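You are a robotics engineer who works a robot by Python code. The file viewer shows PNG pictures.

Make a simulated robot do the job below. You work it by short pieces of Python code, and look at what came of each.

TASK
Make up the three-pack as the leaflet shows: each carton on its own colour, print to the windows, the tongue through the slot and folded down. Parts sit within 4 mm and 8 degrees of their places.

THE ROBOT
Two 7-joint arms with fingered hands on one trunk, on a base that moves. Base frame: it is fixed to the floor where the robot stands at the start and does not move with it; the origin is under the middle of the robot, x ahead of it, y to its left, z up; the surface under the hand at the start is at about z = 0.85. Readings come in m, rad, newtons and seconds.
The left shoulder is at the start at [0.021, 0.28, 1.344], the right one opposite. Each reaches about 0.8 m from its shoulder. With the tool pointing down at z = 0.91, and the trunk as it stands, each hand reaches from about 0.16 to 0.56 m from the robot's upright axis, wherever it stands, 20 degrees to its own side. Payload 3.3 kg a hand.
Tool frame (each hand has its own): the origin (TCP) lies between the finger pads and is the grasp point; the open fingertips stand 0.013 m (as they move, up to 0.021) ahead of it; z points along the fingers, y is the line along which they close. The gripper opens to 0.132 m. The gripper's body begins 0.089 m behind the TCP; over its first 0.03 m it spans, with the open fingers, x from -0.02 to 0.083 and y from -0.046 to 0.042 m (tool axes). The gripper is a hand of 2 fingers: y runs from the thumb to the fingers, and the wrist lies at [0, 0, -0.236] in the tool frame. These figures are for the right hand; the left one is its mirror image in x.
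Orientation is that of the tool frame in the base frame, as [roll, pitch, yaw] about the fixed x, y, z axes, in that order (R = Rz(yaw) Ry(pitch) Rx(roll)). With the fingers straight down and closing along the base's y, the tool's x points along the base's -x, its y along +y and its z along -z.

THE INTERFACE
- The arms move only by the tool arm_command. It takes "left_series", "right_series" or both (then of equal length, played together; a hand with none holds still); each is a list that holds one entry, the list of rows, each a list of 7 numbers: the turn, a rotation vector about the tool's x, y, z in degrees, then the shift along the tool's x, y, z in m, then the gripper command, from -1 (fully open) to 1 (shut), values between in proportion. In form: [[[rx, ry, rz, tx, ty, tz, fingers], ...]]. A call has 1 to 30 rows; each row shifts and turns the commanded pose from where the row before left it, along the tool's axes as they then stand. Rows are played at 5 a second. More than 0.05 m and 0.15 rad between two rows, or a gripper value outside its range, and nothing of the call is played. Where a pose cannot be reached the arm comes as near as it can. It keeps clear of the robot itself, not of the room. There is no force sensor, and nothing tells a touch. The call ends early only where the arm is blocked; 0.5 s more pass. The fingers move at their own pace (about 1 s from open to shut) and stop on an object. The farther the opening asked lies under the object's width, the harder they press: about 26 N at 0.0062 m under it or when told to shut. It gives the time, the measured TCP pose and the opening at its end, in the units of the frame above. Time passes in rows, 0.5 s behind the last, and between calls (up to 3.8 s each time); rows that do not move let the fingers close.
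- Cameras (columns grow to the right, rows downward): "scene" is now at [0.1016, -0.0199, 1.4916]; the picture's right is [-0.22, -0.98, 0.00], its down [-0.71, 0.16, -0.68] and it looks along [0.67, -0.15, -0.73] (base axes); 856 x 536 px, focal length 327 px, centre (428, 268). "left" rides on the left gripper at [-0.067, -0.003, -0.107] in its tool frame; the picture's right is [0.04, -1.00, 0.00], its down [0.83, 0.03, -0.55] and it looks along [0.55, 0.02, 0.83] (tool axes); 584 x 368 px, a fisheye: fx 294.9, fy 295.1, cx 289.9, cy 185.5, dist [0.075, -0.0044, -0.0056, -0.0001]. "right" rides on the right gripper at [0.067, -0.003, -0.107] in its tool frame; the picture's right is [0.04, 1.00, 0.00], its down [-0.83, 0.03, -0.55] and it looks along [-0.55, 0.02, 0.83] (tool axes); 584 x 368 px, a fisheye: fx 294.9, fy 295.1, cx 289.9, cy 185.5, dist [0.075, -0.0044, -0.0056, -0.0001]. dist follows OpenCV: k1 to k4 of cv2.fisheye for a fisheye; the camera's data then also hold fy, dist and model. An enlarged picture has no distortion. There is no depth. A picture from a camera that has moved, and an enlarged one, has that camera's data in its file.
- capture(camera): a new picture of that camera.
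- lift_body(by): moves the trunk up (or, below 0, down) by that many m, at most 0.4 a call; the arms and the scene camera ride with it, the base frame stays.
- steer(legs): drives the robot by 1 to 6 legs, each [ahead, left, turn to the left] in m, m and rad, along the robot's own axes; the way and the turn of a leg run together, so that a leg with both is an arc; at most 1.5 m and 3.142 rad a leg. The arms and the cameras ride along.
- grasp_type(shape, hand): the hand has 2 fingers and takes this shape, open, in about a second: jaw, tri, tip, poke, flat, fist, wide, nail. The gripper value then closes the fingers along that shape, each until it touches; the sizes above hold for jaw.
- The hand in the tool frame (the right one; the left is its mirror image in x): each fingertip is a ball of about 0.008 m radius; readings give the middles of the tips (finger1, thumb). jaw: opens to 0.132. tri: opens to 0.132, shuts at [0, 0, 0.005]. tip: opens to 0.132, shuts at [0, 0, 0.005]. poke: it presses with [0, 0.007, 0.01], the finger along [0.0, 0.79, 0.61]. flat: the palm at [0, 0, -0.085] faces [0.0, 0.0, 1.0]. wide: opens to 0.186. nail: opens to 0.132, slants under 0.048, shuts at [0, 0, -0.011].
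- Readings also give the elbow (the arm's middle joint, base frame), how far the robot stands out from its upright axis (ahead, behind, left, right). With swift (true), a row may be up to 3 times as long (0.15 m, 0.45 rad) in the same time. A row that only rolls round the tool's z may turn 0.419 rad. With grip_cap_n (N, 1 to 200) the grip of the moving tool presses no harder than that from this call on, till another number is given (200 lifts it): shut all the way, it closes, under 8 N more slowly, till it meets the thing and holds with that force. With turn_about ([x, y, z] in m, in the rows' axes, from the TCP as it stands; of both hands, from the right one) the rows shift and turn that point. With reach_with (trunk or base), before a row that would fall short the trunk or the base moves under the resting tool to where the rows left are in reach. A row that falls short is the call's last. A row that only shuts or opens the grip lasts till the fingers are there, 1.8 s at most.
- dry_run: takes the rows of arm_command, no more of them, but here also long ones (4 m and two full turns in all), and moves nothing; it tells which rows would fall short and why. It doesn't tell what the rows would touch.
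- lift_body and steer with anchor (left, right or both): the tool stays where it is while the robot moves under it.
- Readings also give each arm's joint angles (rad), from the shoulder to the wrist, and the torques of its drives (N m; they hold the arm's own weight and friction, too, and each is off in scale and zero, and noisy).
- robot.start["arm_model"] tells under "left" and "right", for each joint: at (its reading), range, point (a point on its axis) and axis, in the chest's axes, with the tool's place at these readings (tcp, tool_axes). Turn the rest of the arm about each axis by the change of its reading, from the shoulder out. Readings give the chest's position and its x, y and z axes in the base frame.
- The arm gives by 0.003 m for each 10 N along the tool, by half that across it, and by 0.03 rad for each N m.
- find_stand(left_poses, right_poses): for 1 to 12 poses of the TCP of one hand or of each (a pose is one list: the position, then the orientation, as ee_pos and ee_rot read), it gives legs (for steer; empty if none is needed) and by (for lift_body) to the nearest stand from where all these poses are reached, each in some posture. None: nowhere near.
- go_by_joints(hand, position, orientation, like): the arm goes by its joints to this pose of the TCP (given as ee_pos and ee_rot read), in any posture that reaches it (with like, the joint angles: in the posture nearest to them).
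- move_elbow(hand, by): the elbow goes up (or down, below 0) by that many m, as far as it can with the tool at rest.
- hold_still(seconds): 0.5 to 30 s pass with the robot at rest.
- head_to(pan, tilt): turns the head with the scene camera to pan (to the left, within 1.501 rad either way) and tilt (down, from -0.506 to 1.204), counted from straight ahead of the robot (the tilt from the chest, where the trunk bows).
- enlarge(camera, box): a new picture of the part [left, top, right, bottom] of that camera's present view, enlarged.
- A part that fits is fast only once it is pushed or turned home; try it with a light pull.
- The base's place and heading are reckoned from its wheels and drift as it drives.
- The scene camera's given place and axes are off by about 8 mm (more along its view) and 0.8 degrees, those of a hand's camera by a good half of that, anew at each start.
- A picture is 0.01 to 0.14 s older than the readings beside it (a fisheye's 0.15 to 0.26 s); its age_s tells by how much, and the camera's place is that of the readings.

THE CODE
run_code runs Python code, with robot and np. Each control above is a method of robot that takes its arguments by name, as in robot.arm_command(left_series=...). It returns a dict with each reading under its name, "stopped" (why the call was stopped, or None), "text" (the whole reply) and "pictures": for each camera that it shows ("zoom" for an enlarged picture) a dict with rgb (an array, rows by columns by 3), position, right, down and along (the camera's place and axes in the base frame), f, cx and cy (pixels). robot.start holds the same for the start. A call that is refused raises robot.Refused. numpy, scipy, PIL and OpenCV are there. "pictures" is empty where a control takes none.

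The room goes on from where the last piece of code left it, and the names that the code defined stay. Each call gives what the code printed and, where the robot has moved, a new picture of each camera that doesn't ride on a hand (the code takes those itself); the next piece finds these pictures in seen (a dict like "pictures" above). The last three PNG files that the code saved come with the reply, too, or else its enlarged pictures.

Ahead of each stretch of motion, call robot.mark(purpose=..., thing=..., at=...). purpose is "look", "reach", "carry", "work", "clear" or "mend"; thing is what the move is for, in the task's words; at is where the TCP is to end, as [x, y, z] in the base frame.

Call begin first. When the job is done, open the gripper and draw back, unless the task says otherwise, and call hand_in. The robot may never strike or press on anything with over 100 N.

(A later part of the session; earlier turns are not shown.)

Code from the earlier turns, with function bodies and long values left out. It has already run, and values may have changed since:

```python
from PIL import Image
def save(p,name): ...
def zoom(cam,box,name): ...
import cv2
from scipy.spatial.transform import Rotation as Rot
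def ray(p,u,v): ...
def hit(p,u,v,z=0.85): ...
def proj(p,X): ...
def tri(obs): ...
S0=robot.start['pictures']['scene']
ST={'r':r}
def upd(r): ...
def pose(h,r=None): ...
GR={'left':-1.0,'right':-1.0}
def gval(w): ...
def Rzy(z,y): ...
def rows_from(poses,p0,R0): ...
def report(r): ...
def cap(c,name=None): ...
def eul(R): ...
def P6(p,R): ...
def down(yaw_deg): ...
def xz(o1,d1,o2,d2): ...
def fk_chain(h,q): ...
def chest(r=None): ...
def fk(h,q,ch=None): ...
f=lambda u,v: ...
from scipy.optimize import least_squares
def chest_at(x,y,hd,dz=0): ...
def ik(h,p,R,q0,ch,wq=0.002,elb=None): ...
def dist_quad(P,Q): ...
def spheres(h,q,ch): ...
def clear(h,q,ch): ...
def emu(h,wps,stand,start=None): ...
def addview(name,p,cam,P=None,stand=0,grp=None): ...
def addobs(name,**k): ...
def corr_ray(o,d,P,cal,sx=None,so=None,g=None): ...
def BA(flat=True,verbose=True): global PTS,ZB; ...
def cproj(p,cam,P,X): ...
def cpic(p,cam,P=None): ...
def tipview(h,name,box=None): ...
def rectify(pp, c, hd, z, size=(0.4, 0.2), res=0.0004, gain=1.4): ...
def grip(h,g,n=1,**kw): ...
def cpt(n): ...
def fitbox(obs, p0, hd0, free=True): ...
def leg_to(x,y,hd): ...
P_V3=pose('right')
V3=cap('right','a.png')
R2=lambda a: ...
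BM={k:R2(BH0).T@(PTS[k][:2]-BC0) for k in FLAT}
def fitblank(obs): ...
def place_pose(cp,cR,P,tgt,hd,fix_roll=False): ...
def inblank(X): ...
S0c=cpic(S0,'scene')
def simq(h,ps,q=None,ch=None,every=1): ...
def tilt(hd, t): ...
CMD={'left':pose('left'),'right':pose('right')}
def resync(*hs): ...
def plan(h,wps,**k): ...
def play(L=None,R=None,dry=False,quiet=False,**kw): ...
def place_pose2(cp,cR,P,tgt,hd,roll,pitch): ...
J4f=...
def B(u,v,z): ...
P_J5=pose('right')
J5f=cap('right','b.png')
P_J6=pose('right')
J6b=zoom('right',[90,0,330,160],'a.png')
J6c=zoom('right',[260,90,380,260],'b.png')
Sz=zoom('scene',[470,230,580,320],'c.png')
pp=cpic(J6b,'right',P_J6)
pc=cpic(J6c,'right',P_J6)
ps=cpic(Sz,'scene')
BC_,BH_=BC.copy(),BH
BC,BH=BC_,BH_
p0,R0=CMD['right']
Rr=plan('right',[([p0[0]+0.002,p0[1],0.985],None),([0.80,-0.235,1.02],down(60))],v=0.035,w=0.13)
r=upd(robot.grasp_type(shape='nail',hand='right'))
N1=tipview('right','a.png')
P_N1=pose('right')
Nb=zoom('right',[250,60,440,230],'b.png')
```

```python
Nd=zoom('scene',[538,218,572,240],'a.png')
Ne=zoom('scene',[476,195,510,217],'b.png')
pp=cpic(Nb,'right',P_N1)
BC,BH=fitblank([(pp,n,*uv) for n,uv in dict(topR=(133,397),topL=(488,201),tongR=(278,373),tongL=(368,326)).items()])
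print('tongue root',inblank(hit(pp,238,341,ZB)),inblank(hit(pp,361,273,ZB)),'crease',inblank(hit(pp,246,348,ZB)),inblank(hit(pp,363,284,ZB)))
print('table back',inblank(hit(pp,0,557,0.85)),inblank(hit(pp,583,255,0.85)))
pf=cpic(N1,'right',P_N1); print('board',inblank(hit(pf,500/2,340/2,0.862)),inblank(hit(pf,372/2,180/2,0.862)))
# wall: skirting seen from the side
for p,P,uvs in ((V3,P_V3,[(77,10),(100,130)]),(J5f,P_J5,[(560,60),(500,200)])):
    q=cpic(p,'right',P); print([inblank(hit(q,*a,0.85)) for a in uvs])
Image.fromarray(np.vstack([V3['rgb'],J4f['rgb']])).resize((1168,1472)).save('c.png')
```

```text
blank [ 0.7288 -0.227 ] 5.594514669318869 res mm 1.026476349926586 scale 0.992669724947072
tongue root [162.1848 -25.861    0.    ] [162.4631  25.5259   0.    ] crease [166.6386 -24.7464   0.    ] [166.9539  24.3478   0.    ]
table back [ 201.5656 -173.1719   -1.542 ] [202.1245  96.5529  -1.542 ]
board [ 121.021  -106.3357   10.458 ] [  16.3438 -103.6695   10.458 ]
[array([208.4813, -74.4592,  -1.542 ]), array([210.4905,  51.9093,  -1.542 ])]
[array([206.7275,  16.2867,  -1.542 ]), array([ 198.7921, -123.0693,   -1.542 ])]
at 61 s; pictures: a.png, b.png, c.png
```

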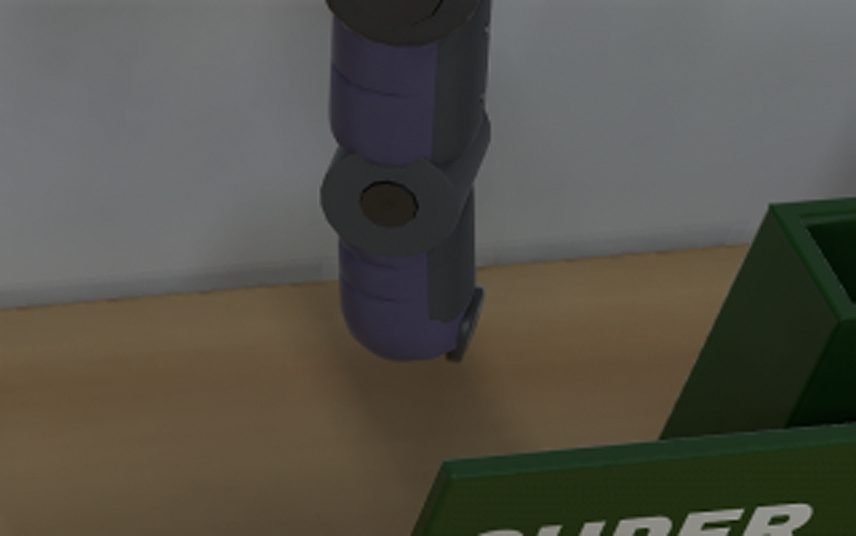

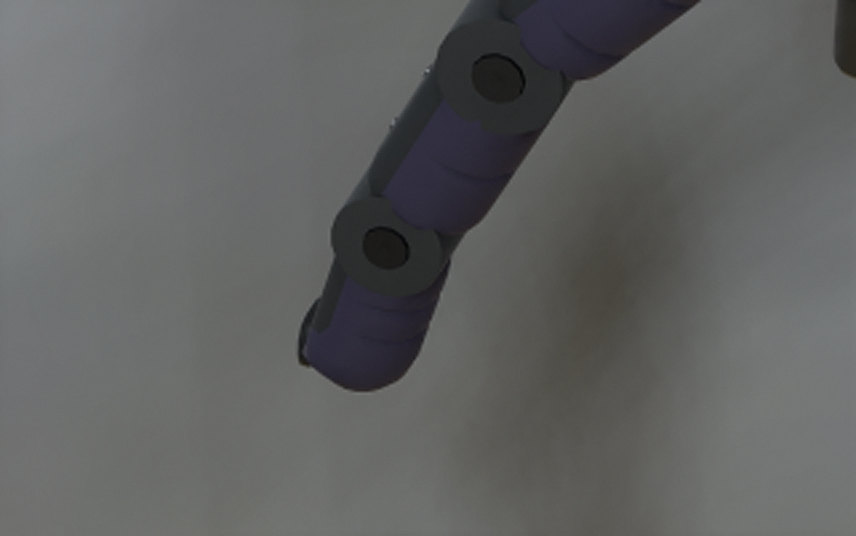

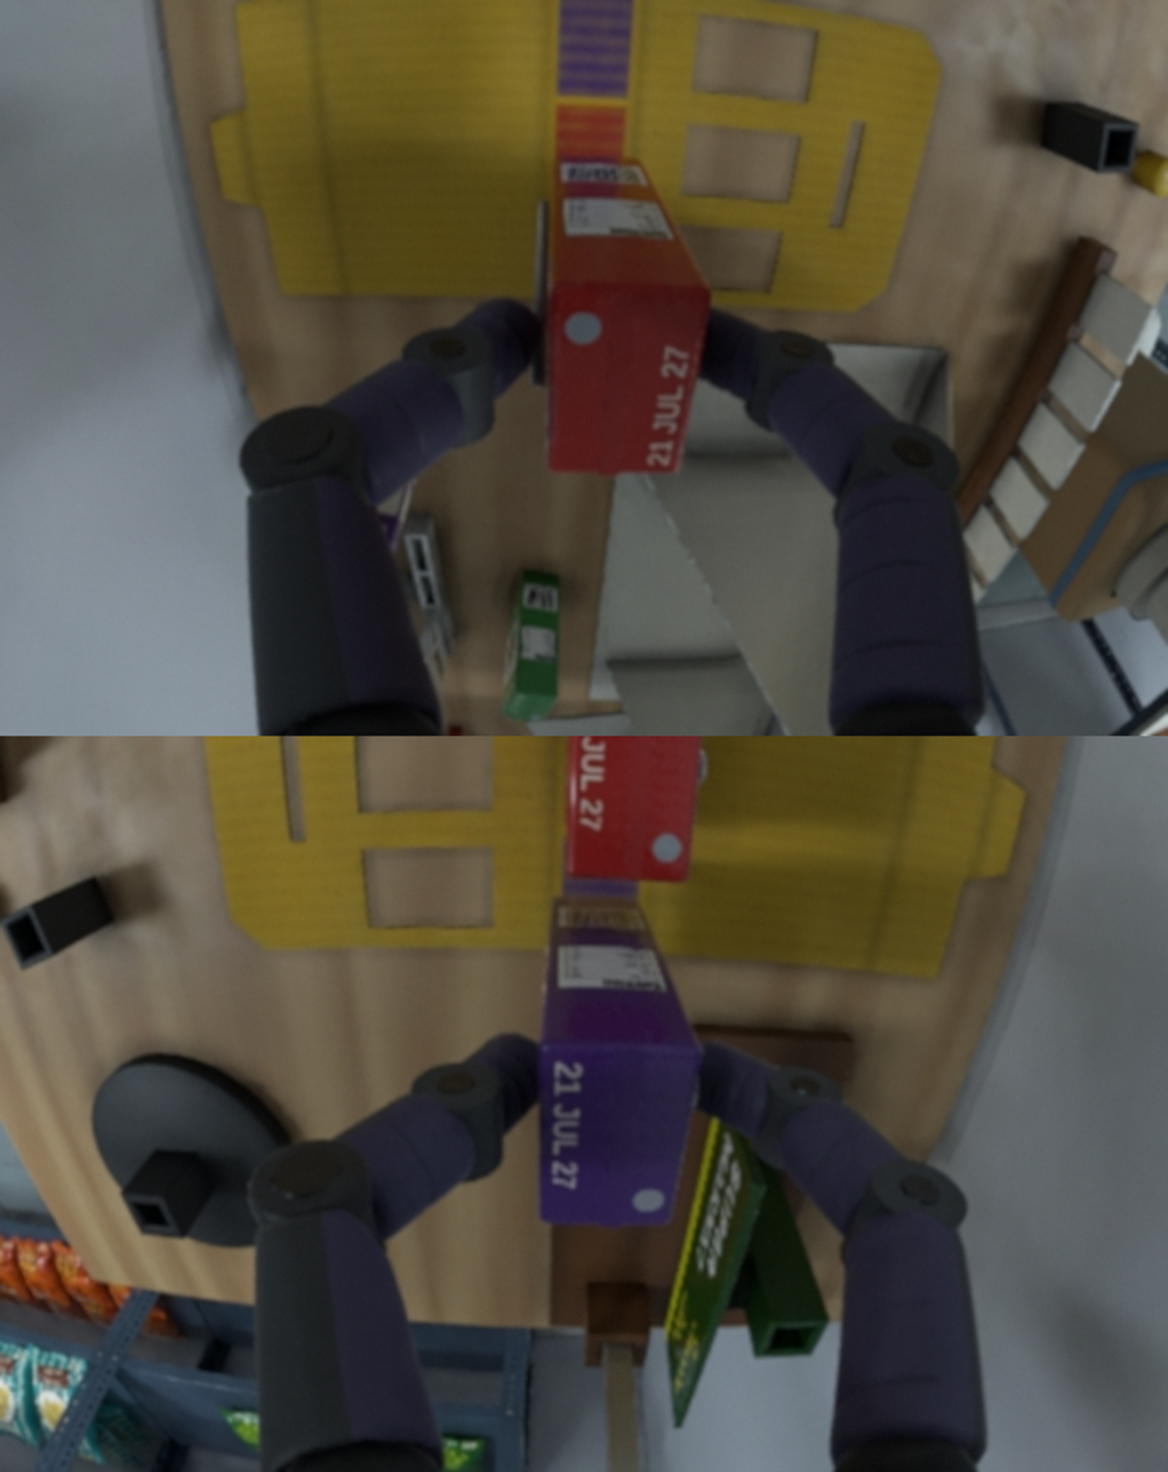

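```python
Image.fromarray(cv2.resize(S0['rgb'][240:330,600:720],None,fx=8,fy=8,interpolation=cv2.INTER_CUBIC)).save('a.png')
BC=np.array([0.7280,-0.2262]); BH=np.radians(5.15)
def bt(t,hd=90):
    # closing line at heading hd from the blank's axis; fingers lean t degrees away from the camera side
    return tilt(np.degrees(BH)+hd,t)
print(bt(18)[:,2])
for dz in (0,-0.06,-0.1):
    ch=(chest()[0]+np.array([0,0,dz]),chest()[1]); print('dz',dz)
    ps=[(B(0.15,0,0.96),bt(18),0),(B(0.17,0,0.862),bt(18),0),(B(0.13,0,0.96),bt(48),0),(B(0.13,0,0.95),bt(0),0),(B(0.04,0,0.985),bt(0),0),(B(0.0,0,0.97),bt(0),0),(B(0.0,0,0.97),bt(15),0)]
    simq('right',ps,ch=ch)
```

```text
[ 0.3078  0.0277 -0.9511]
dz 0
[ 1.61  1.16 -2.13  1.2  -0.84 -0.01  0.73] 0.0 (np.float64(0.124), 'wrist')
[ 1.22  0.88 -2.13  0.7  -0.55  0.22  0.76] 0.0001 (np.float64(0.077), 'fore')
[ 1.3   1.43 -2.11  1.76 -0.08 -0.76  0.56] 0.0001 (np.float64(0.033), 'wrist')
[ 1.58  0.82 -2.55  0.69 -0.83  0.69  0.77] 0.0002 (np.float64(0.137), 'fore')
[ 2.02  1.19 -2.52  1.48 -1.06  0.21  0.89] 0.0001 (np.float64(0.074), 'cam')
[ 2.04  1.29 -2.52  1.68 -1.07  0.07  0.96] 0.0 (np.float64(0.066), 'cam')
[ 2.09  1.51 -2.49  1.97 -1.04 -0.35  1.01] 0.0 (np.float64(0.048), 'hand')
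[ 2.09  1.51 -2.49  1.97 -1.04 -0.35  1.01] 0.0 (np.float64(0.048), 'hand')
dz -0.06
[ 1.8   1.21 -2.09  1.27 -1.05 -0.04  0.7 ] 0.0 (np.float64(0.124), 'wrist')
[ 1.44  1.03 -2.1   0.95 -0.73  0.1   0.7 ] 0.0 (np.float64(0.088), 'fore')
[ 1.51  1.56 -2.04  1.91 -0.39 -0.77  0.59] 0.0 (np.float64(0.033), 'wrist')
[ 1.78  0.85 -2.55  0.78 -1.03  0.66  0.66] 0.0002 (np.float64(0.132), 'fore')
[ 2.21  1.22 -2.49  1.51 -1.28  0.23  0.85] 0.0001 (np.float64(0.074), 'cam')
[ 2.26  1.34 -2.48  1.73 -1.32  0.11  0.96] 0.0 (np.float64(0.066), 'cam')
[ 2.33  1.57 -2.42  2.05 -1.37 -0.27  1.07] 0.0 (np.float64(0.048), 'hand')
[ 2.33  1.57 -2.42  2.05 -1.37 -0.27  1.07] 0.0 (np.float64(0.048), 'hand')
dz -0.1
[ 1.91  1.22 -2.06  1.28 -1.19 -0.04  0.67] 0.0 (np.float64(0.124), 'wrist')
[ 1.57  1.09 -2.09  1.04 -0.85  0.06  0.67] 0.0 (np.float64(0.09), 'fore')
[ 1.66  1.62 -1.98  1.97 -0.63 -0.76  0.66] 0.0 (np.float64(0.033), 'wrist')
[ 1.88  0.85 -2.55  0.77 -1.16  0.66  0.58] 0.0002 (np.float64(0.122), 'fore')
[ 2.32  1.21 -2.47  1.51 -1.41  0.26  0.83] 0.0001 (np.float64(0.074), 'cam')
[ 2.43  1.33 -2.5   1.75 -1.45  0.16  0.96] 0.0 (np.float64(0.066), 'cam')
[ 2.55  1.49 -2.55  2.04 -1.45 -0.18  1.13] 0.0124 (np.float64(0.041), 'hand')
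[ 2.55  1.49 -2.55  2.04 -1.45 -0.18  1.13] 0.0124 (np.float64(0.041), 'hand')
at 61 s; pictures: a.png
```

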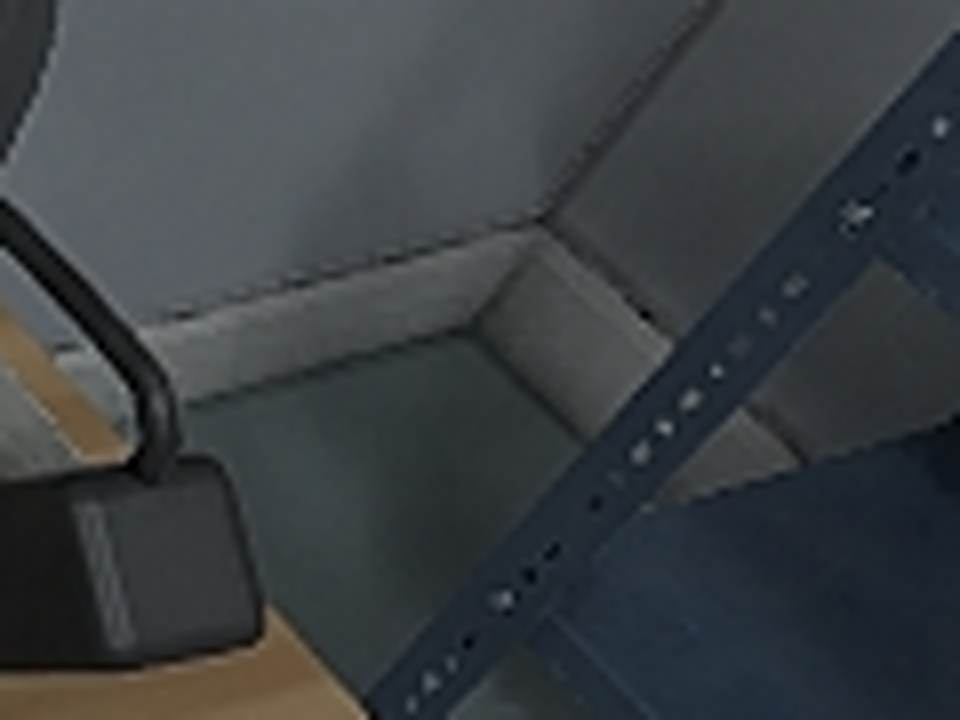

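```python
print('skirting',inblank(hit(S0c,600+190/8,240+408/8,0)),inblank(hit(S0c,600+468/8,240+330/8,0)))
GR['right']=-1.0
robot.mark(purpose='reach',thing='tongue, to raise the back panel',at=list(map(float,B(0.17,0,0.862))))
Rr=plan('right',[(B(0.135,0,0.965),bt(12,80),gval(0.06)),(B(0.163,0,0.895),bt(16),gval(0.047))],v=0.03,w=0.11)
simq('right',Rr,every=3); d=play(R=Rr,dry=True)
```

```text
skirting [  201.5349 -1198.2515  -851.542 ] [  201.1091 -1448.0454  -851.542 ]
[ 1.78  1.19 -2.02  1.19 -1.34  0.15  1.2 ] 0.0 (np.float64(0.082), 'cam')
[ 1.68  1.12 -2.08  1.14 -1.12  0.09  0.98] 0.0 (np.float64(0.102), 'cam')
[ 1.48  1.03 -2.13  0.99 -0.81  0.12  0.78] 0.0 (np.float64(0.126), 'wrist')
[ 1.36  0.97 -2.14  0.85 -0.67  0.18  0.73] 0.0 (np.float64(0.106), 'fore')
every row is in reach
right fingertips at the last pose, as now bent (base frame): [[0.886, -0.14, 0.891], [0.899, -0.287, 0.891]]
at 61 s; pictures: scene
```

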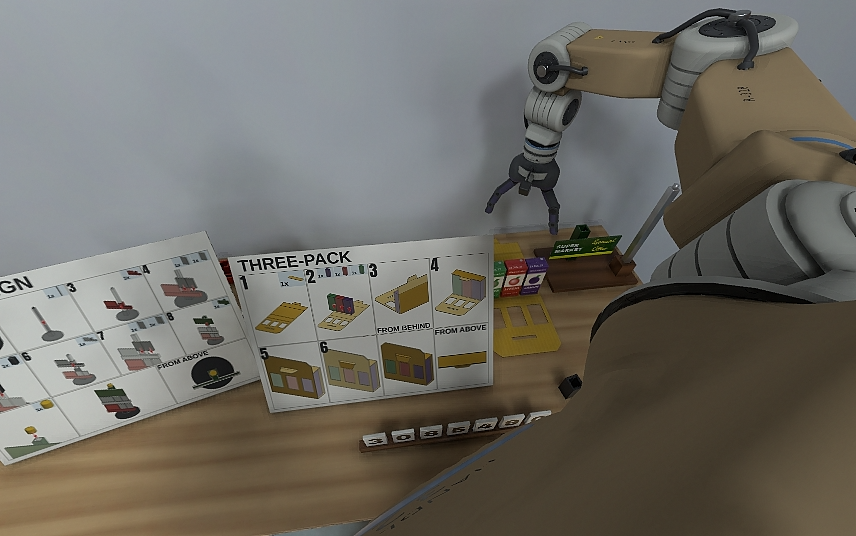

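```python
r=play(R=Rr)
r=upd(robot.hold_still(seconds=0.5)); print(r['right_gripper_width'],r['right_fingertips'],pose('right')[0]-CMD['right'][0])
P_N2=pose('right'); N2=zoom('right',[200,80,400,240],'a.png'); N2s=zoom('scene',[470,195,560,265],'b.png'); N2f=cap('right','c.png')
```

```text
right err mm [-0.242  -0.8314  0.8   ] deg [-0.039   0.0685  0.0312]
stopped None t 63.6
left [0.2774 0.4882 1.2807] [-3.137  0.521 -2.428] w 0.132 q [2.62, 0.784, -2.059, 2.135, -1.285, 0.248, -1.84] elb [-0.0393, 0.4392, 1.534]
right [ 0.8901 -0.2124  0.8958] [-3.141  0.278 -3.051] w 0.0489 q [1.361, 1.004, -2.087, 0.895, -0.703, 0.138, 0.702] elb [0.6359, -0.2749, 1.2924]
base [0.1548, -0.0076, 0.71] chest [0.161, -0.0082, 1.3445] [0.0054, 0.0033, 1.0] [-0.625, 0.136]
0.0487 [[0.0, 0.0316, -0.0111], [0.0003, -0.0324, -0.01]] [-0.0001 -0.0008  0.0009]
at 64 s; pictures: scene, a.png, b.png, c.png
```

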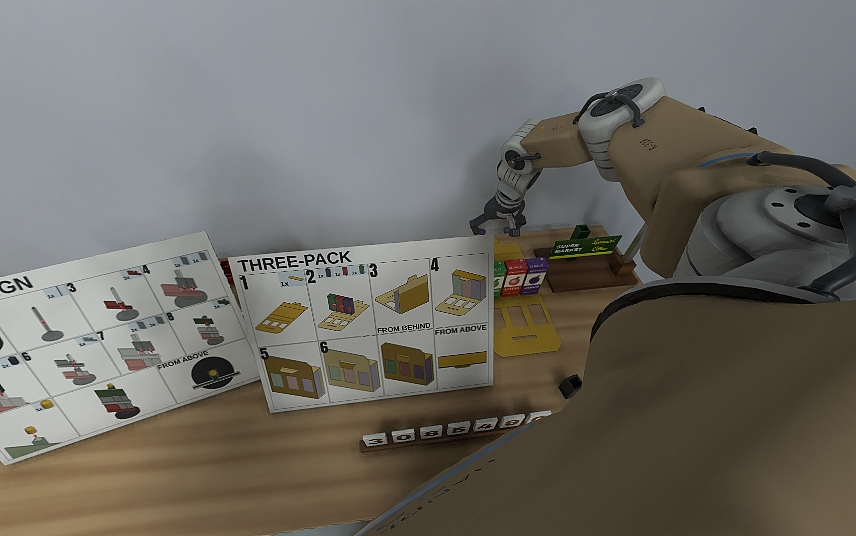

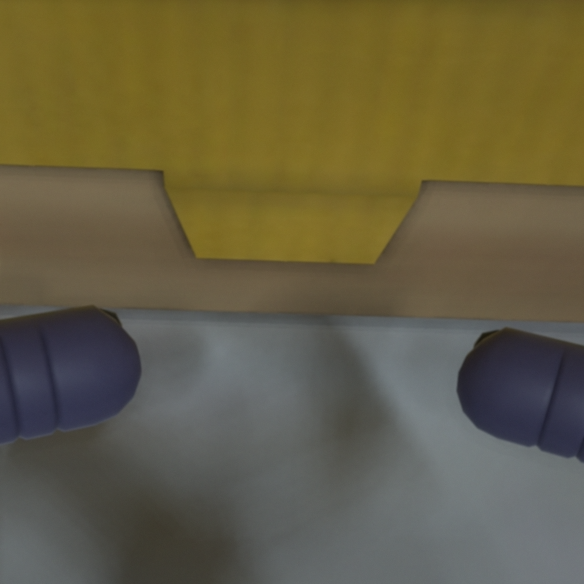

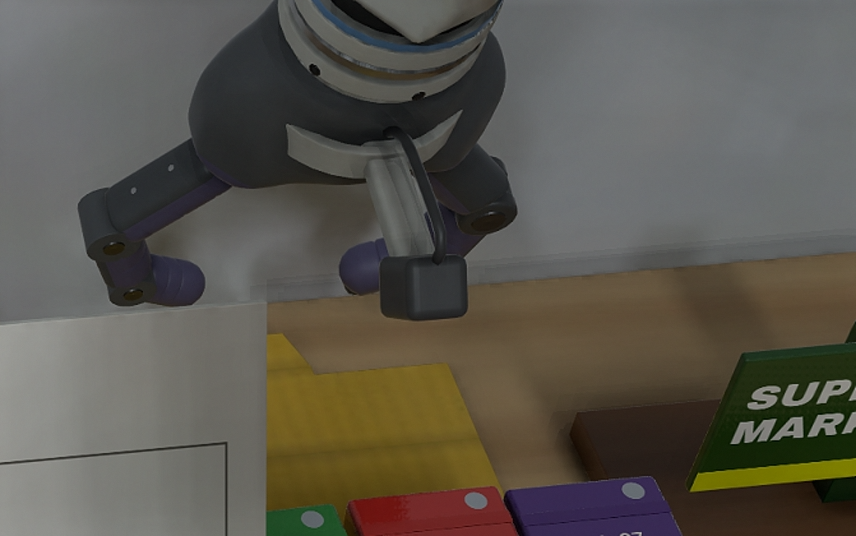

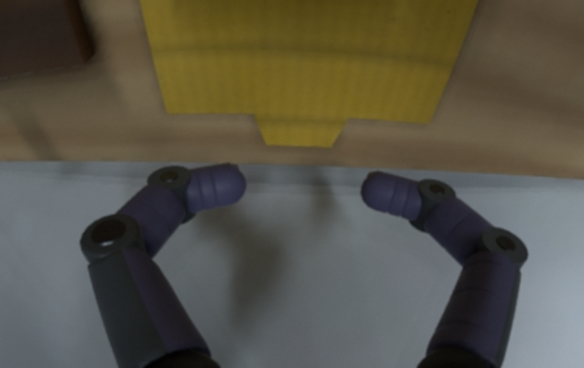

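```python
pp=cpic(N2,'right',P_N2)
BM['trR']=np.array([0.1622,-0.0255]);BM['trL']=np.array([0.1622,0.0255])
pf=cpic(N2f,'right',P_N2)
BC,BH=fitblank([(pp,n,*uv) for n,uv in dict(trR=(162,170),trL=(424,180),tongR=(197,258),tongL=(376,264)).items()]+[(pf,'topR',168,113),(pf,'topL',431,123)])
print([inblank(hit(pp,*uv,ZB)) for uv in [(162,170),(424,180),(197,258),(376,264)]])
tips=P_N2[0]+np.array(ST['r']['right_fingertips'])@P_N2[1].T; print('tips',[inblank(t) for t in tips]); print(proj(pp,tips),pp['f']*0.008/0.118)
tc=np.mean([hit(pp,*uv,ZB) for uv in [(162,170),(424,180),(197,258),(376,264)]],0); print(inblank(tc),tc)
```

```text
blank [ 0.7288 -0.2282] 5.59184453407692 res mm 0.8055870050209801 scale 1.0010915939307634
[array([161.8196, -25.6311,   0.    ]), array([162.3493,  25.1286,   0.    ]), array([184.2525, -19.4734,   0.    ]), array([184.6084,  19.0061,   0.    ])]
tips [array([159.3033,  31.5849,  55.0015]), array([158.7985, -32.4138,  53.8979])]
[[519.4707 393.6615]
 [ 85.2189 375.88  ]] 54.63728813559322
[173.2575  -0.2424   0.    ] [ 0.9013 -0.2115  0.8515]
at 64 s; pictures: none, as the robot has not moved
```

```python
def tipmid():
    P=pose('right'); return P[0]+np.array(ST['r']['right_fingertips']).mean(0)@P[1].T
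p0,R0=CMD['right']
dd=B(0.172,-0.0001,0.8615)-tipmid(); print(dd)
Rr=plan('right',[(p0+dd+np.array([0,0,0.012]),R0),(p0+dd,R0)],v=0.012)
print('torq',ST['r']['right_joint torques'])
r=play(R=Rr); print('torq',r['right_joint torques'],r['right_fingertips'],inblank(tipmid()))
P_N3=pose('right'); N3=zoom('right',[200,80,400,240],'a.png'); N3s=zoom('scene',[470,210,540,265],'b.png')
```

```text
[ 0.0129  0.0016 -0.0445]
torq [11.32, 3.16, 3.2, -1.6, 0.36, -0.13, 0.01]
right err mm [ 0.7012 -1.1062  0.8918] deg [-0.0184 -0.1597 -0.0261]
stopped None t 66.3
left [0.2774 0.4882 1.2807] [-3.137  0.521 -2.428] w 0.132 q [2.625, 0.782, -2.058, 2.129, -1.288, 0.257, -1.843] elb [-0.0398, 0.437, 1.5314]
right [ 0.9039 -0.2111  0.8514] [-3.141  0.282 -3.052] w 0.0485 q [1.178, 0.796, -2.182, 0.504, -0.543, 0.372, 0.77] elb [0.6305, -0.2275, 1.2417]
base [0.1548, -0.0076, 0.71] chest [0.1628, -0.0091, 1.3427] [0.0055, 0.0035, 1.0] [-0.625, 0.136]
torq [12.43, 4.76, 1.72, -2.61, 0.3, -0.12, -0.03] [[0.0, 0.0316, -0.0111], [0.0001, -0.0324, -0.0113]] [172.7276  -0.4545  10.6019]
at 66 s; pictures: scene, a.png, b.png
```

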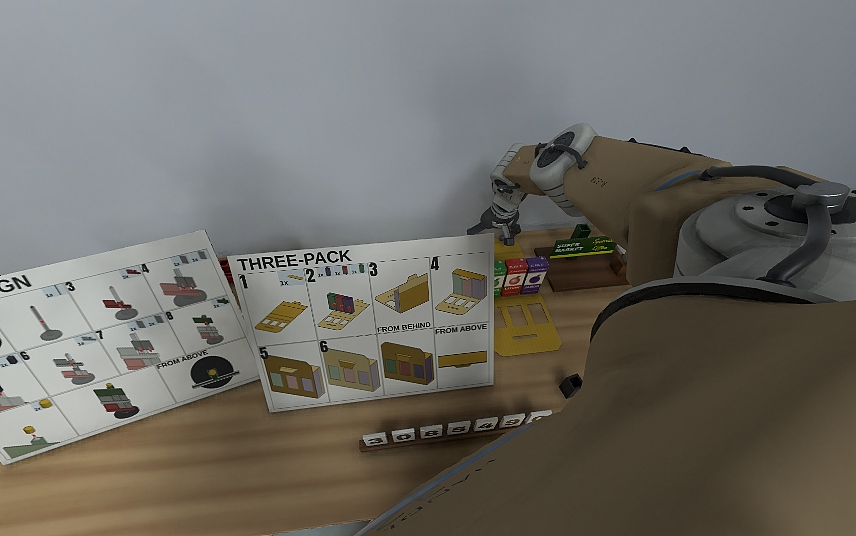

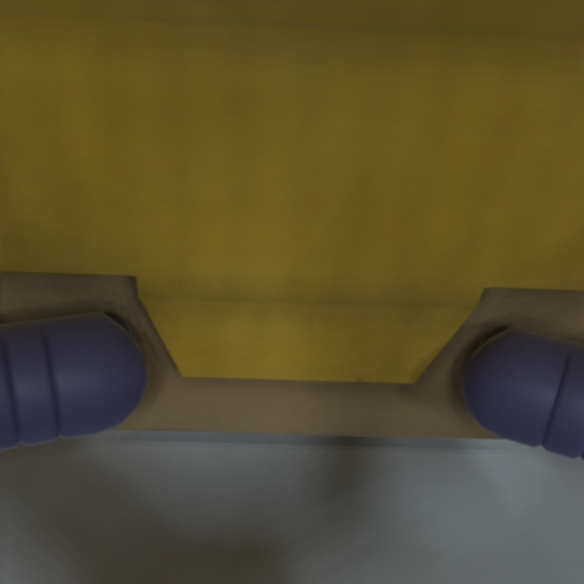

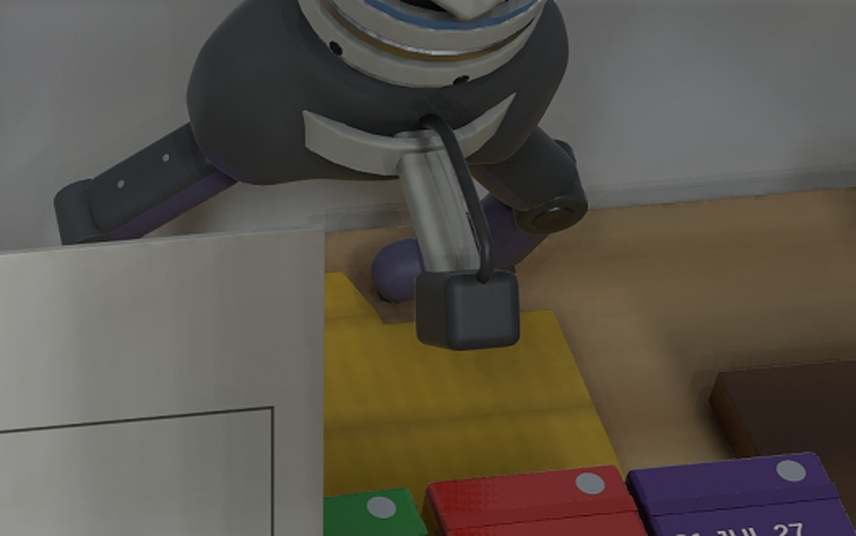

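```python
pp=cpic(N3,'right',P_N3)
for z in (0.8505,0.8515,0.8525): 
    a_,b_=hit(pp,135,276,z),hit(pp,484,287,z); print(z,np.linalg.norm(a_-b_),inblank(a_),inblank(b_))
p0,R0=CMD['right']
dd=np.array([-0.0012,0.0002,-0.0038])
r=play(R=[(p0+dd*0.6,R0,GR['right']),(p0+dd,R0,GR['right'])]); print('torq',r['right_joint torques'],r['right_fingertips'],inblank(tipmid()))
P_N4=pose('right'); N4=zoom('right',[200,80,400,240],'a.png')
```

```text
0.8505 0.05152904993231772 [163.2155 -25.6689  -1.042 ] [163.4423  25.8597  -1.042 ]
0.8515 0.050930606550383804 [162.2602 -25.488   -0.042 ] [162.4843  25.4422  -0.042 ]
0.8525 0.05033216316844985 [161.3049 -25.307    0.958 ] [161.5264  25.0247   0.958 ]
right err mm [ 2.6012 -2.1062  2.2918] deg [-0.0184 -0.1597 -0.0261]
stopped None t 67.2
left [0.2771 0.4885 1.2806] [-3.137  0.521 -2.428] w 0.132 q [2.625, 0.782, -2.058, 2.129, -1.288, 0.255, -1.843] elb [-0.0398, 0.437, 1.5314]
right [ 0.9046 -0.2119  0.849 ] [-3.141  0.282 -3.052] w 0.0485 q [1.162, 0.787, -2.18, 0.485, -0.532, 0.382, 0.773] elb [0.6289, -0.2243, 1.239]
base [0.1548, -0.0076, 0.71] chest [0.1624, -0.0089, 1.3427] [0.0052, 0.0037, 1.0] [-0.625, 0.136]
torq [10.7, 4.67, 1.47, -1.88, -0.12, 0.1, -0.02] [[0.001, 0.0311, -0.0101], [-0.0003, -0.0321, -0.012]] [173.0991  -1.417    7.9744]
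at 67 s; pictures: scene, a.png
```

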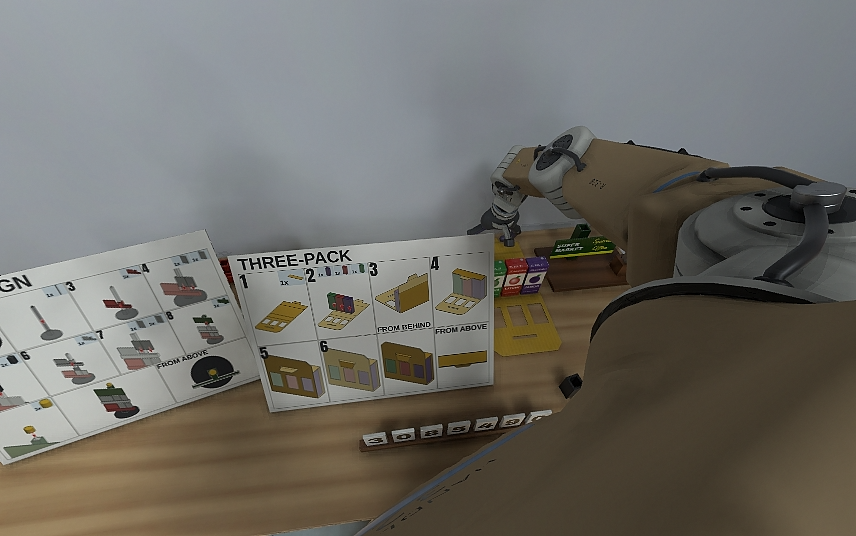

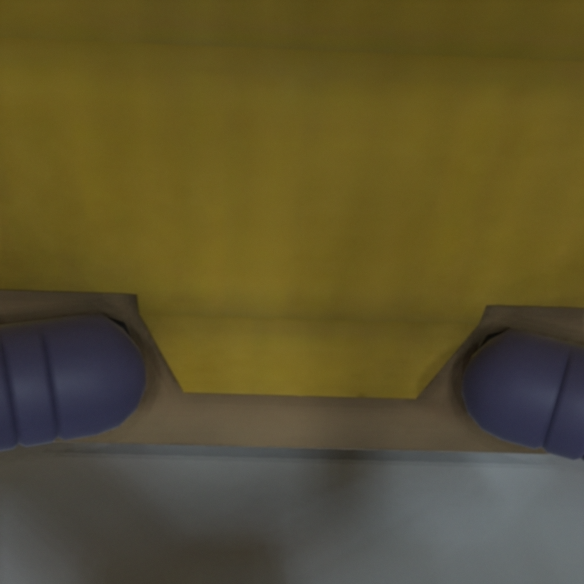

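```python
robot.mark(purpose='work',thing='fold the back panel up',at=list(map(float,B(0.12,0,0.95))))
p0,R0=CMD['right']
r=play(R=[(p0+np.array([0,0,-0.0008]),R0,GR['right']),(p0+np.array([0,0,-0.0008]),R0,1.0)],grip_cap_n=5); print('torq',r['right_joint torques'],r['right_fingertips'],inblank(tipmid()))
P_N5=pose('right'); N5=zoom('right',[200,80,400,240],'a.png'); N5s=zoom('scene',[470,210,540,265],'b.png')
```

```text
right err mm [ 1.2012 -1.3062  2.8918] deg [ 0.1014 -0.1489  0.0086]
stopped None t 68.1
left [0.2769 0.4886 1.2806] [-3.136  0.521 -2.428] w 0.132 q [2.625, 0.78, -2.058, 2.128, -1.288, 0.255, -1.845] elb [-0.0372, 0.4388, 1.5314]
right [ 0.9032 -0.2111  0.8488] [ 3.14   0.282 -3.052] w 0.0402 q [1.166, 0.789, -2.178, 0.49, -0.534, 0.379, 0.771] elb [0.6289, -0.2243, 1.239]
base [0.1548, -0.0076, 0.71] chest [0.1606, -0.0077, 1.3416] [0.005, 0.0038, 1.0] [-0.625, 0.136]
torq [10.32, 4.05, 0.95, -2.49, -0.02, 0.05, -0.01] [[0.0004, 0.0284, -0.0109], [0.0006, -0.0291, -0.0109]] [171.6826  -0.3575   7.5877]
at 68 s; pictures: scene, a.png, b.png
```

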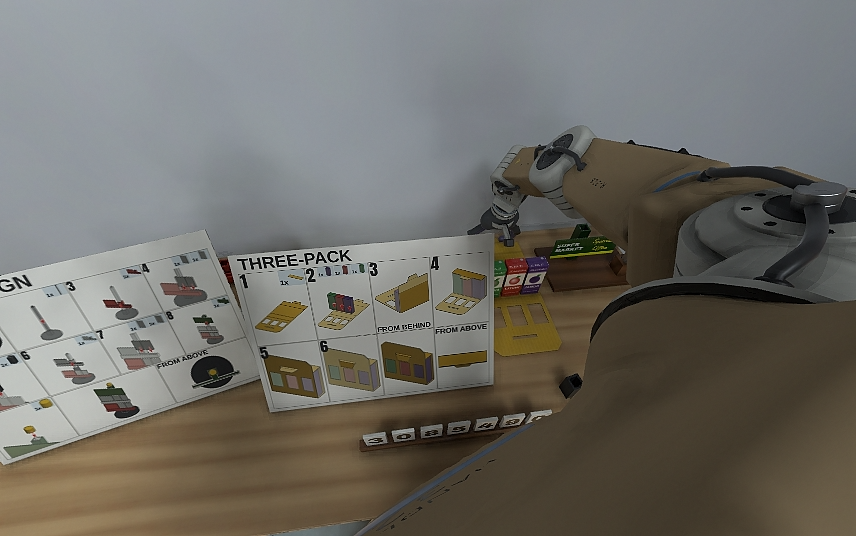

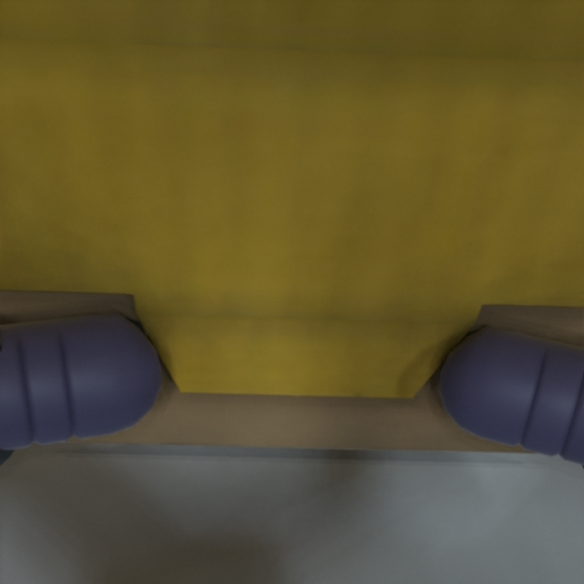

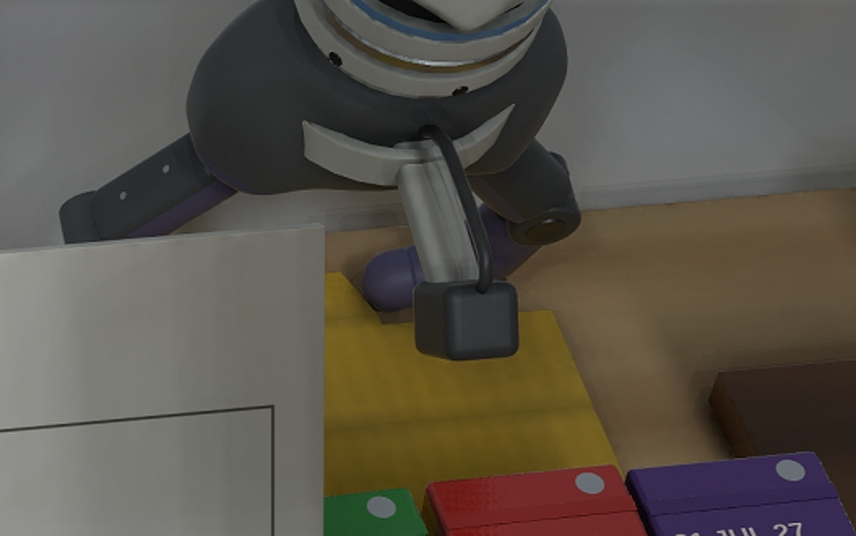

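```python
HZ=0.8508; HU=0.0205
eu=np.array([np.cos(BH),np.sin(BH),0]); ev=np.array([-np.sin(BH),np.cos(BH),0]); ez=np.array([0,0,1.])
Pm=pose('right'); pin_w=B(0.1705,0,0.851); pin_t=Pm[1].T@(pin_w-Pm[0]); print(pin_t)
OFF=np.array([0.0005,-0.001,0.0009])   # measured minus commanded in free air
Rbase=CMD['right'][1].copy()
def arcpose(th,dt,rad=0.150,g=1.0):
    R=Rot.from_rotvec(-ev*np.radians(dt)).as_matrix()@Rbase
    w=B(HU+rad*np.cos(np.radians(th)),0,HZ+rad*np.sin(np.radians(th)))
    return (w-R@pin_t-OFF,R,g)
Rr=[arcpose(t,0) for t in (1,3.5,6.5,9.5,12.5,14)]
print([p for p,_,_ in Rr],CMD['right'][0])
r=play(R=Rr); print(r['right_fingertips'])
P_N6=pose('right'); N6=zoom('right',[200,80,400,240],'a.png'); N6s=zoom('scene',[470,200,570,290],'b.png'); N6f=cap('right','c.png')
```

```text
[ 0.0039 -0.     -0.0034]
[array([ 0.9027, -0.2101,  0.8503]), array([ 0.9024, -0.2101,  0.8568]), array([ 0.9017, -0.2102,  0.8647]), array([ 0.9006, -0.2103,  0.8724]), array([ 0.8992, -0.2105,  0.8802]), array([ 0.8983, -0.2105,  0.884 ])] [ 0.902  -0.2098  0.8459]
right err mm [-0.8599 -2.7612 -0.8754] deg [-0.0081 -0.2738 -0.0262]
stopped None t 69.6
left [0.2775 0.4881 1.2807] [-3.137  0.521 -2.428] w 0.132 q [2.625, 0.782, -2.058, 2.128, -1.288, 0.257, -1.845] elb [-0.0407, 0.4401, 1.532]
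right [ 0.8974 -0.2133  0.8831] [-3.141  0.284 -3.052] w 0.0386 q [1.332, 0.944, -2.142, 0.791, -0.649, 0.211, 0.724] elb [0.6369, -0.2617, 1.2844]
base [0.1548, -0.0076, 0.71] chest [0.1618, -0.0081, 1.3424] [0.0055, 0.0034, 1.0] [-0.625, 0.136]
[[-0.0004, 0.027, -0.011], [0.0001, -0.0284, -0.0107]]
at 70 s; pictures: scene, a.png, b.png, c.png
```

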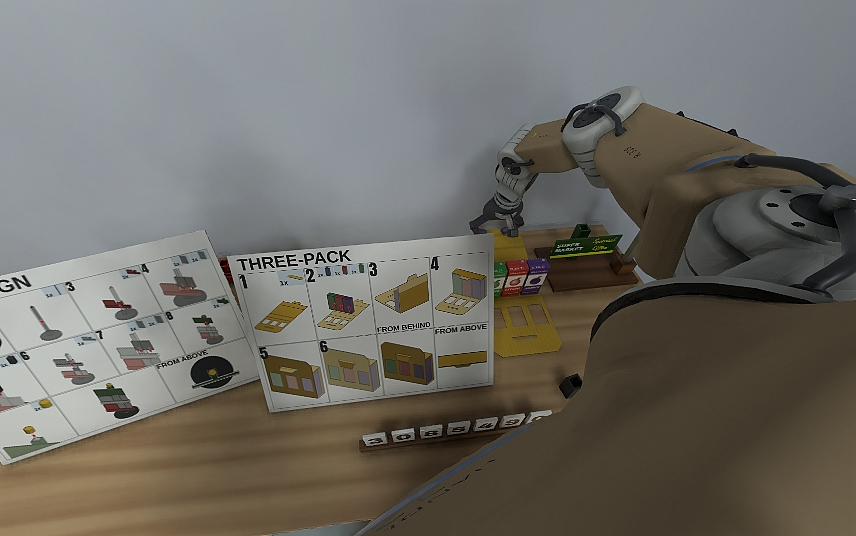

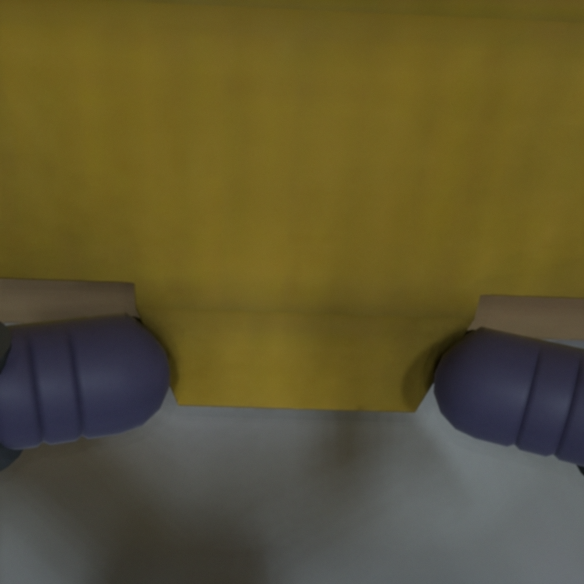

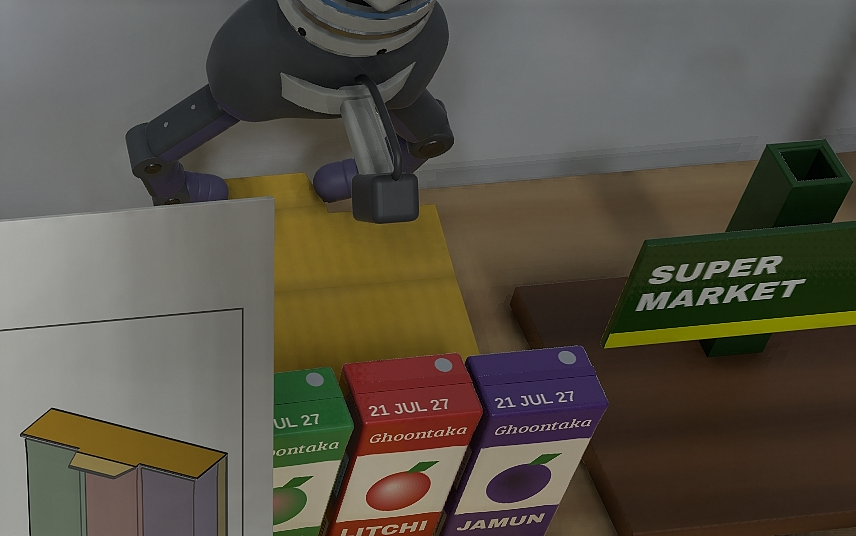

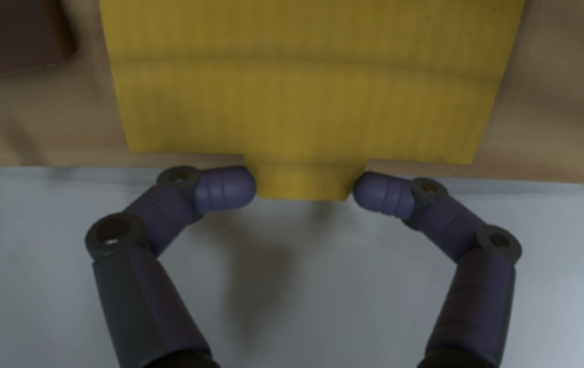

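```python
LB,LL,LT=0.1035,0.0430,0.0172   # back, lid up to the tongue crease, tongue
HF=-0.0200
def chain(seg,s,v,ang,bc=None,bh=None):
    bc=BC if bc is None else bc; bh=BH if bh is None else bh
    th,ph,ps,al=np.radians(ang); d=lambda a:np.array([np.cos(a),np.sin(a)])
    o=np.array([HU,0.0])
    if seg=='base': q=np.array([s,0])
    elif seg=='back': q=o+s*d(th)
    elif seg=='lid': q=o+LB*d(th)+s*d(th+ph)
    elif seg=='tong': q=o+LB*d(th)+LL*d(th+ph)+s*d(th+ph+ps)
    elif seg=='front': q=np.array([HF,0])+s*np.array([-np.cos(al),np.sin(al)])
    return np.array([*(bc+R2(bh)@np.array([q[0],v])),0.8512+q[1]])
W2=0.0743
MP={'crL':('lid',0,W2),'crR':('lid',0,-W2),'topL':('lid',0.038,W2),'topR':('lid',0.038,-W2),'trL':('lid',0.0382,0.0255),'trR':('lid',0.0382,-0.0255),
    'tcL':('tong',0,0.0245),'tcR':('tong',0,-0.0245),'tongL':('tong',LT,0.0194),'tongR':('tong',LT,-0.0194),'hbL':('back',0,W2),'hbR':('back',0,-W2),'hfL':('front',0,W2),'hfR':('front',0,-W2)}
for k,v in BM.items():
    if v[0]<-0.03: MP[k]=('front',HF-v[0],v[1])
MP['sfL']=('front',HF+0.1216,0.027)
ANG=np.zeros(4)
def fitchain(obs,a0=None,sb=0.003,store=True):
    global ANG
    a0=ANG.copy() if a0 is None else np.array(a0,float)
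    def f(x):
        e=[(proj(pp,chain(*MP[n],a0+x[:4],BC+x[4:6],BH+x[6]))[0]-[u,v])/pp['f']/(0.002) for pp,n,u,v in obs]
        return np.concatenate(e+[x[:4]/100,x[4:6]/sb,[x[6]/(sb*5)]])
    s=least_squares(f,np.zeros(7),x_scale=[1,1,1,1,0.001,0.001,0.01]); x=s.x
    cov=np.linalg.inv(s.jac.T@s.jac)
    print('angles',(a0+x[:4]).round(1),'+-',np.sqrt(np.diag(cov))[:4].round(1),'base',BC+x[4:6],np.degrees(BH+x[6]).round(2),'rms',np.sqrt((s.fun[:-7]**2).mean()).round(2))
    if store: ANG=a0+x[:4]
    return a0+x[:4],BC+x[4:6],BH+x[6]
def O(pp,**k): return [(pp,n,*uv) for n,uv in k.items()]
pp=cpic(N6,'right',P_N6); pf=cpic(N6f,'right',P_N6)
_=fitchain(O(pp,trR=(134,283),trL=(481,294),tongR=(178,405),tongL=(415,411))+O(pf,topR=(128,151),topL=(472,163),crR=(111,65),crL=(501,81)),[14,0,0,0])
S9=zoom('scene',[480,270,580,370],'a.png')
```

```text
angles [14.6 -0.1  0.2 -0. ] +- [  0.1   0.6   1.5 100. ] base [ 0.7272 -0.2287] 5.5 rms 1.81
at 70 s; pictures: a.png
```

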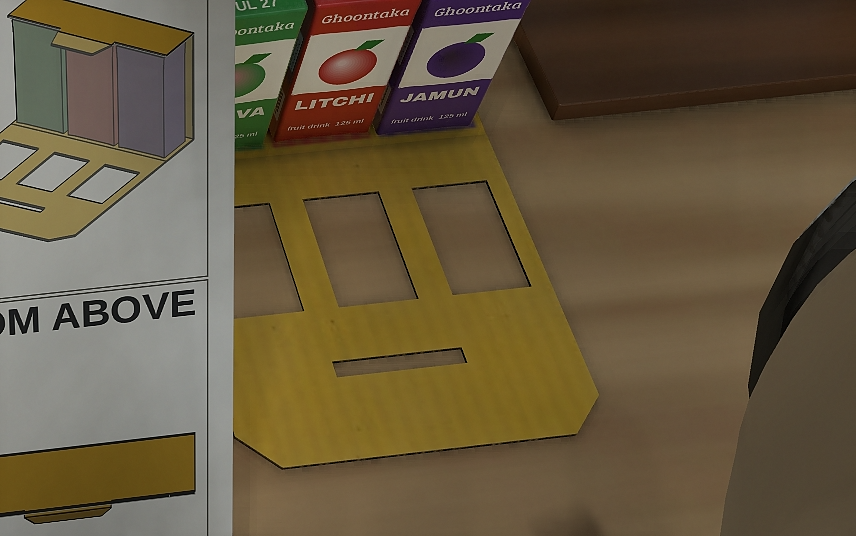

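```python
BC=np.array([0.7280,-0.2280]); BH=np.radians(5.4)
OFF=np.array([0.0,-0.0015,0.0])
ths=[17,22,28,34,40,46,52,58,63,67,69]
Rr=[arcpose(t,max(0,t-17),rad=0.1495) for t in ths]
q=simq('right',Rr); d=play(R=Rr,dry=True)
p,R,pts,ax=fk('right',q); print(np.array([inblank(x) for x in pts]),ax[4:6])
```

```text
[ 1.35  0.94 -2.14  0.8  -0.67  0.21  0.72] 0.0 (np.float64(0.102), 'fore')
[ 1.41  1.08 -2.13  1.07 -0.63 -0.    0.75] 0.0 (np.float64(0.107), 'wrist')
[ 1.45  1.19 -2.12  1.3  -0.58 -0.21  0.76] 0.0 (np.float64(0.089), 'wrist')
[ 1.47  1.29 -2.12  1.48 -0.5  -0.39  0.75] 0.0 (np.float64(0.068), 'wrist')
[ 1.46  1.37 -2.14  1.63 -0.39 -0.55  0.71] 0.0 (np.float64(0.049), 'wrist')
[ 1.43  1.43 -2.17  1.76 -0.21 -0.71  0.62] 0.0 (np.float64(0.036), 'wrist')
[ 1.37  1.47 -2.23  1.86  0.06 -0.84  0.47] 0.0 (np.float64(0.031), 'wrist')
[ 1.28  1.45 -2.32  1.91  0.47 -0.93  0.24] 0.0 (np.float64(0.034), 'wrist')
[ 1.17  1.38 -2.4   1.92  0.91 -0.98 -0.  ] 0.0 (np.float64(0.038), 'wrist')
[ 1.05  1.29 -2.43  1.91  1.28 -0.99 -0.21] 0.0 (np.float64(0.042), 'wrist')
[ 0.98  1.25 -2.43  1.89  1.45 -0.99 -0.31] 0.0 (np.float64(0.044), 'wrist')
[ 0.98  1.25 -2.43  1.89  1.45 -0.99 -0.31] 0.0 (np.float64(0.044), 'wrist')
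every row is in reach
right fingertips at the last pose, as now bent (base frame): [[0.794, -0.195, 0.997], [0.799, -0.249, 0.997]]
[[-407.6063  106.8278  491.6494]
 [-369.4363   52.8592  491.6082]
 [-302.6171   -1.3239  476.1116]
 [-148.0966 -121.3217  412.3551]
 [-182.9896  -54.9861  226.9692]
 [-140.2373    1.3712  229.687 ]
 [ -89.2372    1.3561  209.0895]] [[ 0.7584 -0.4491 -0.4724]
 [ 0.384  -0.2777  0.8806]]
at 70 s; pictures: scene
```

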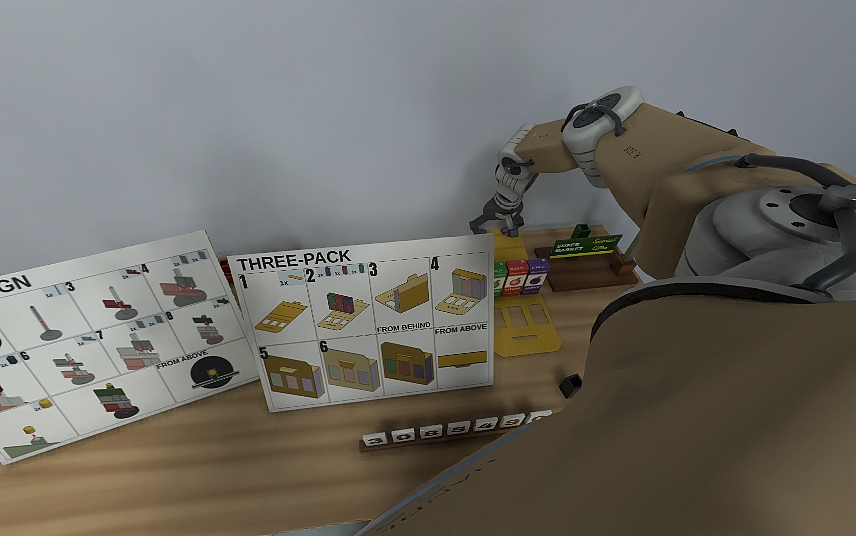

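```python
ths=[16.5,20,24,28,32,36,40,44,47.5,50.5,53,54]
Rr=[arcpose(t,max(0,t-17.5),rad=0.1495) for t in ths]
r=play(R=Rr); print(r['right_fingertips'])
P_N7=pose('right'); N7=zoom('right',[200,80,400,240],'a.png'); N7s=zoom('scene',[460,210,600,330],'b.png'); N7f=cap('right','c.png')
```

```text
right err mm [ 0.5406 -1.1725  1.7395] deg [ 0.1097 -0.033  -0.3094]
stopped None t 72.6
left [0.2776 0.488  1.2808] [-3.137  0.521 -2.428] w 0.132 q [2.623, 0.78, -2.059, 2.124, -1.286, 0.255, -1.847] elb [-0.038, 0.4391, 1.5294]
right [ 0.8415 -0.217   0.9745] [ 3.131  0.917 -3.064] w 0.0369 q [1.321, 1.494, -2.204, 1.899, 0.147, -0.874, 0.407] elb [0.5725, -0.4021, 1.3158]
base [0.1548, -0.0076, 0.71] chest [0.1605, -0.0086, 1.3426] [0.0051, 0.0028, 1.0] [-0.625, 0.136]
[[-0.0004, 0.027, -0.011], [-0.0005, -0.0264, -0.011]]
at 73 s; pictures: scene, a.png, b.png, c.png
```

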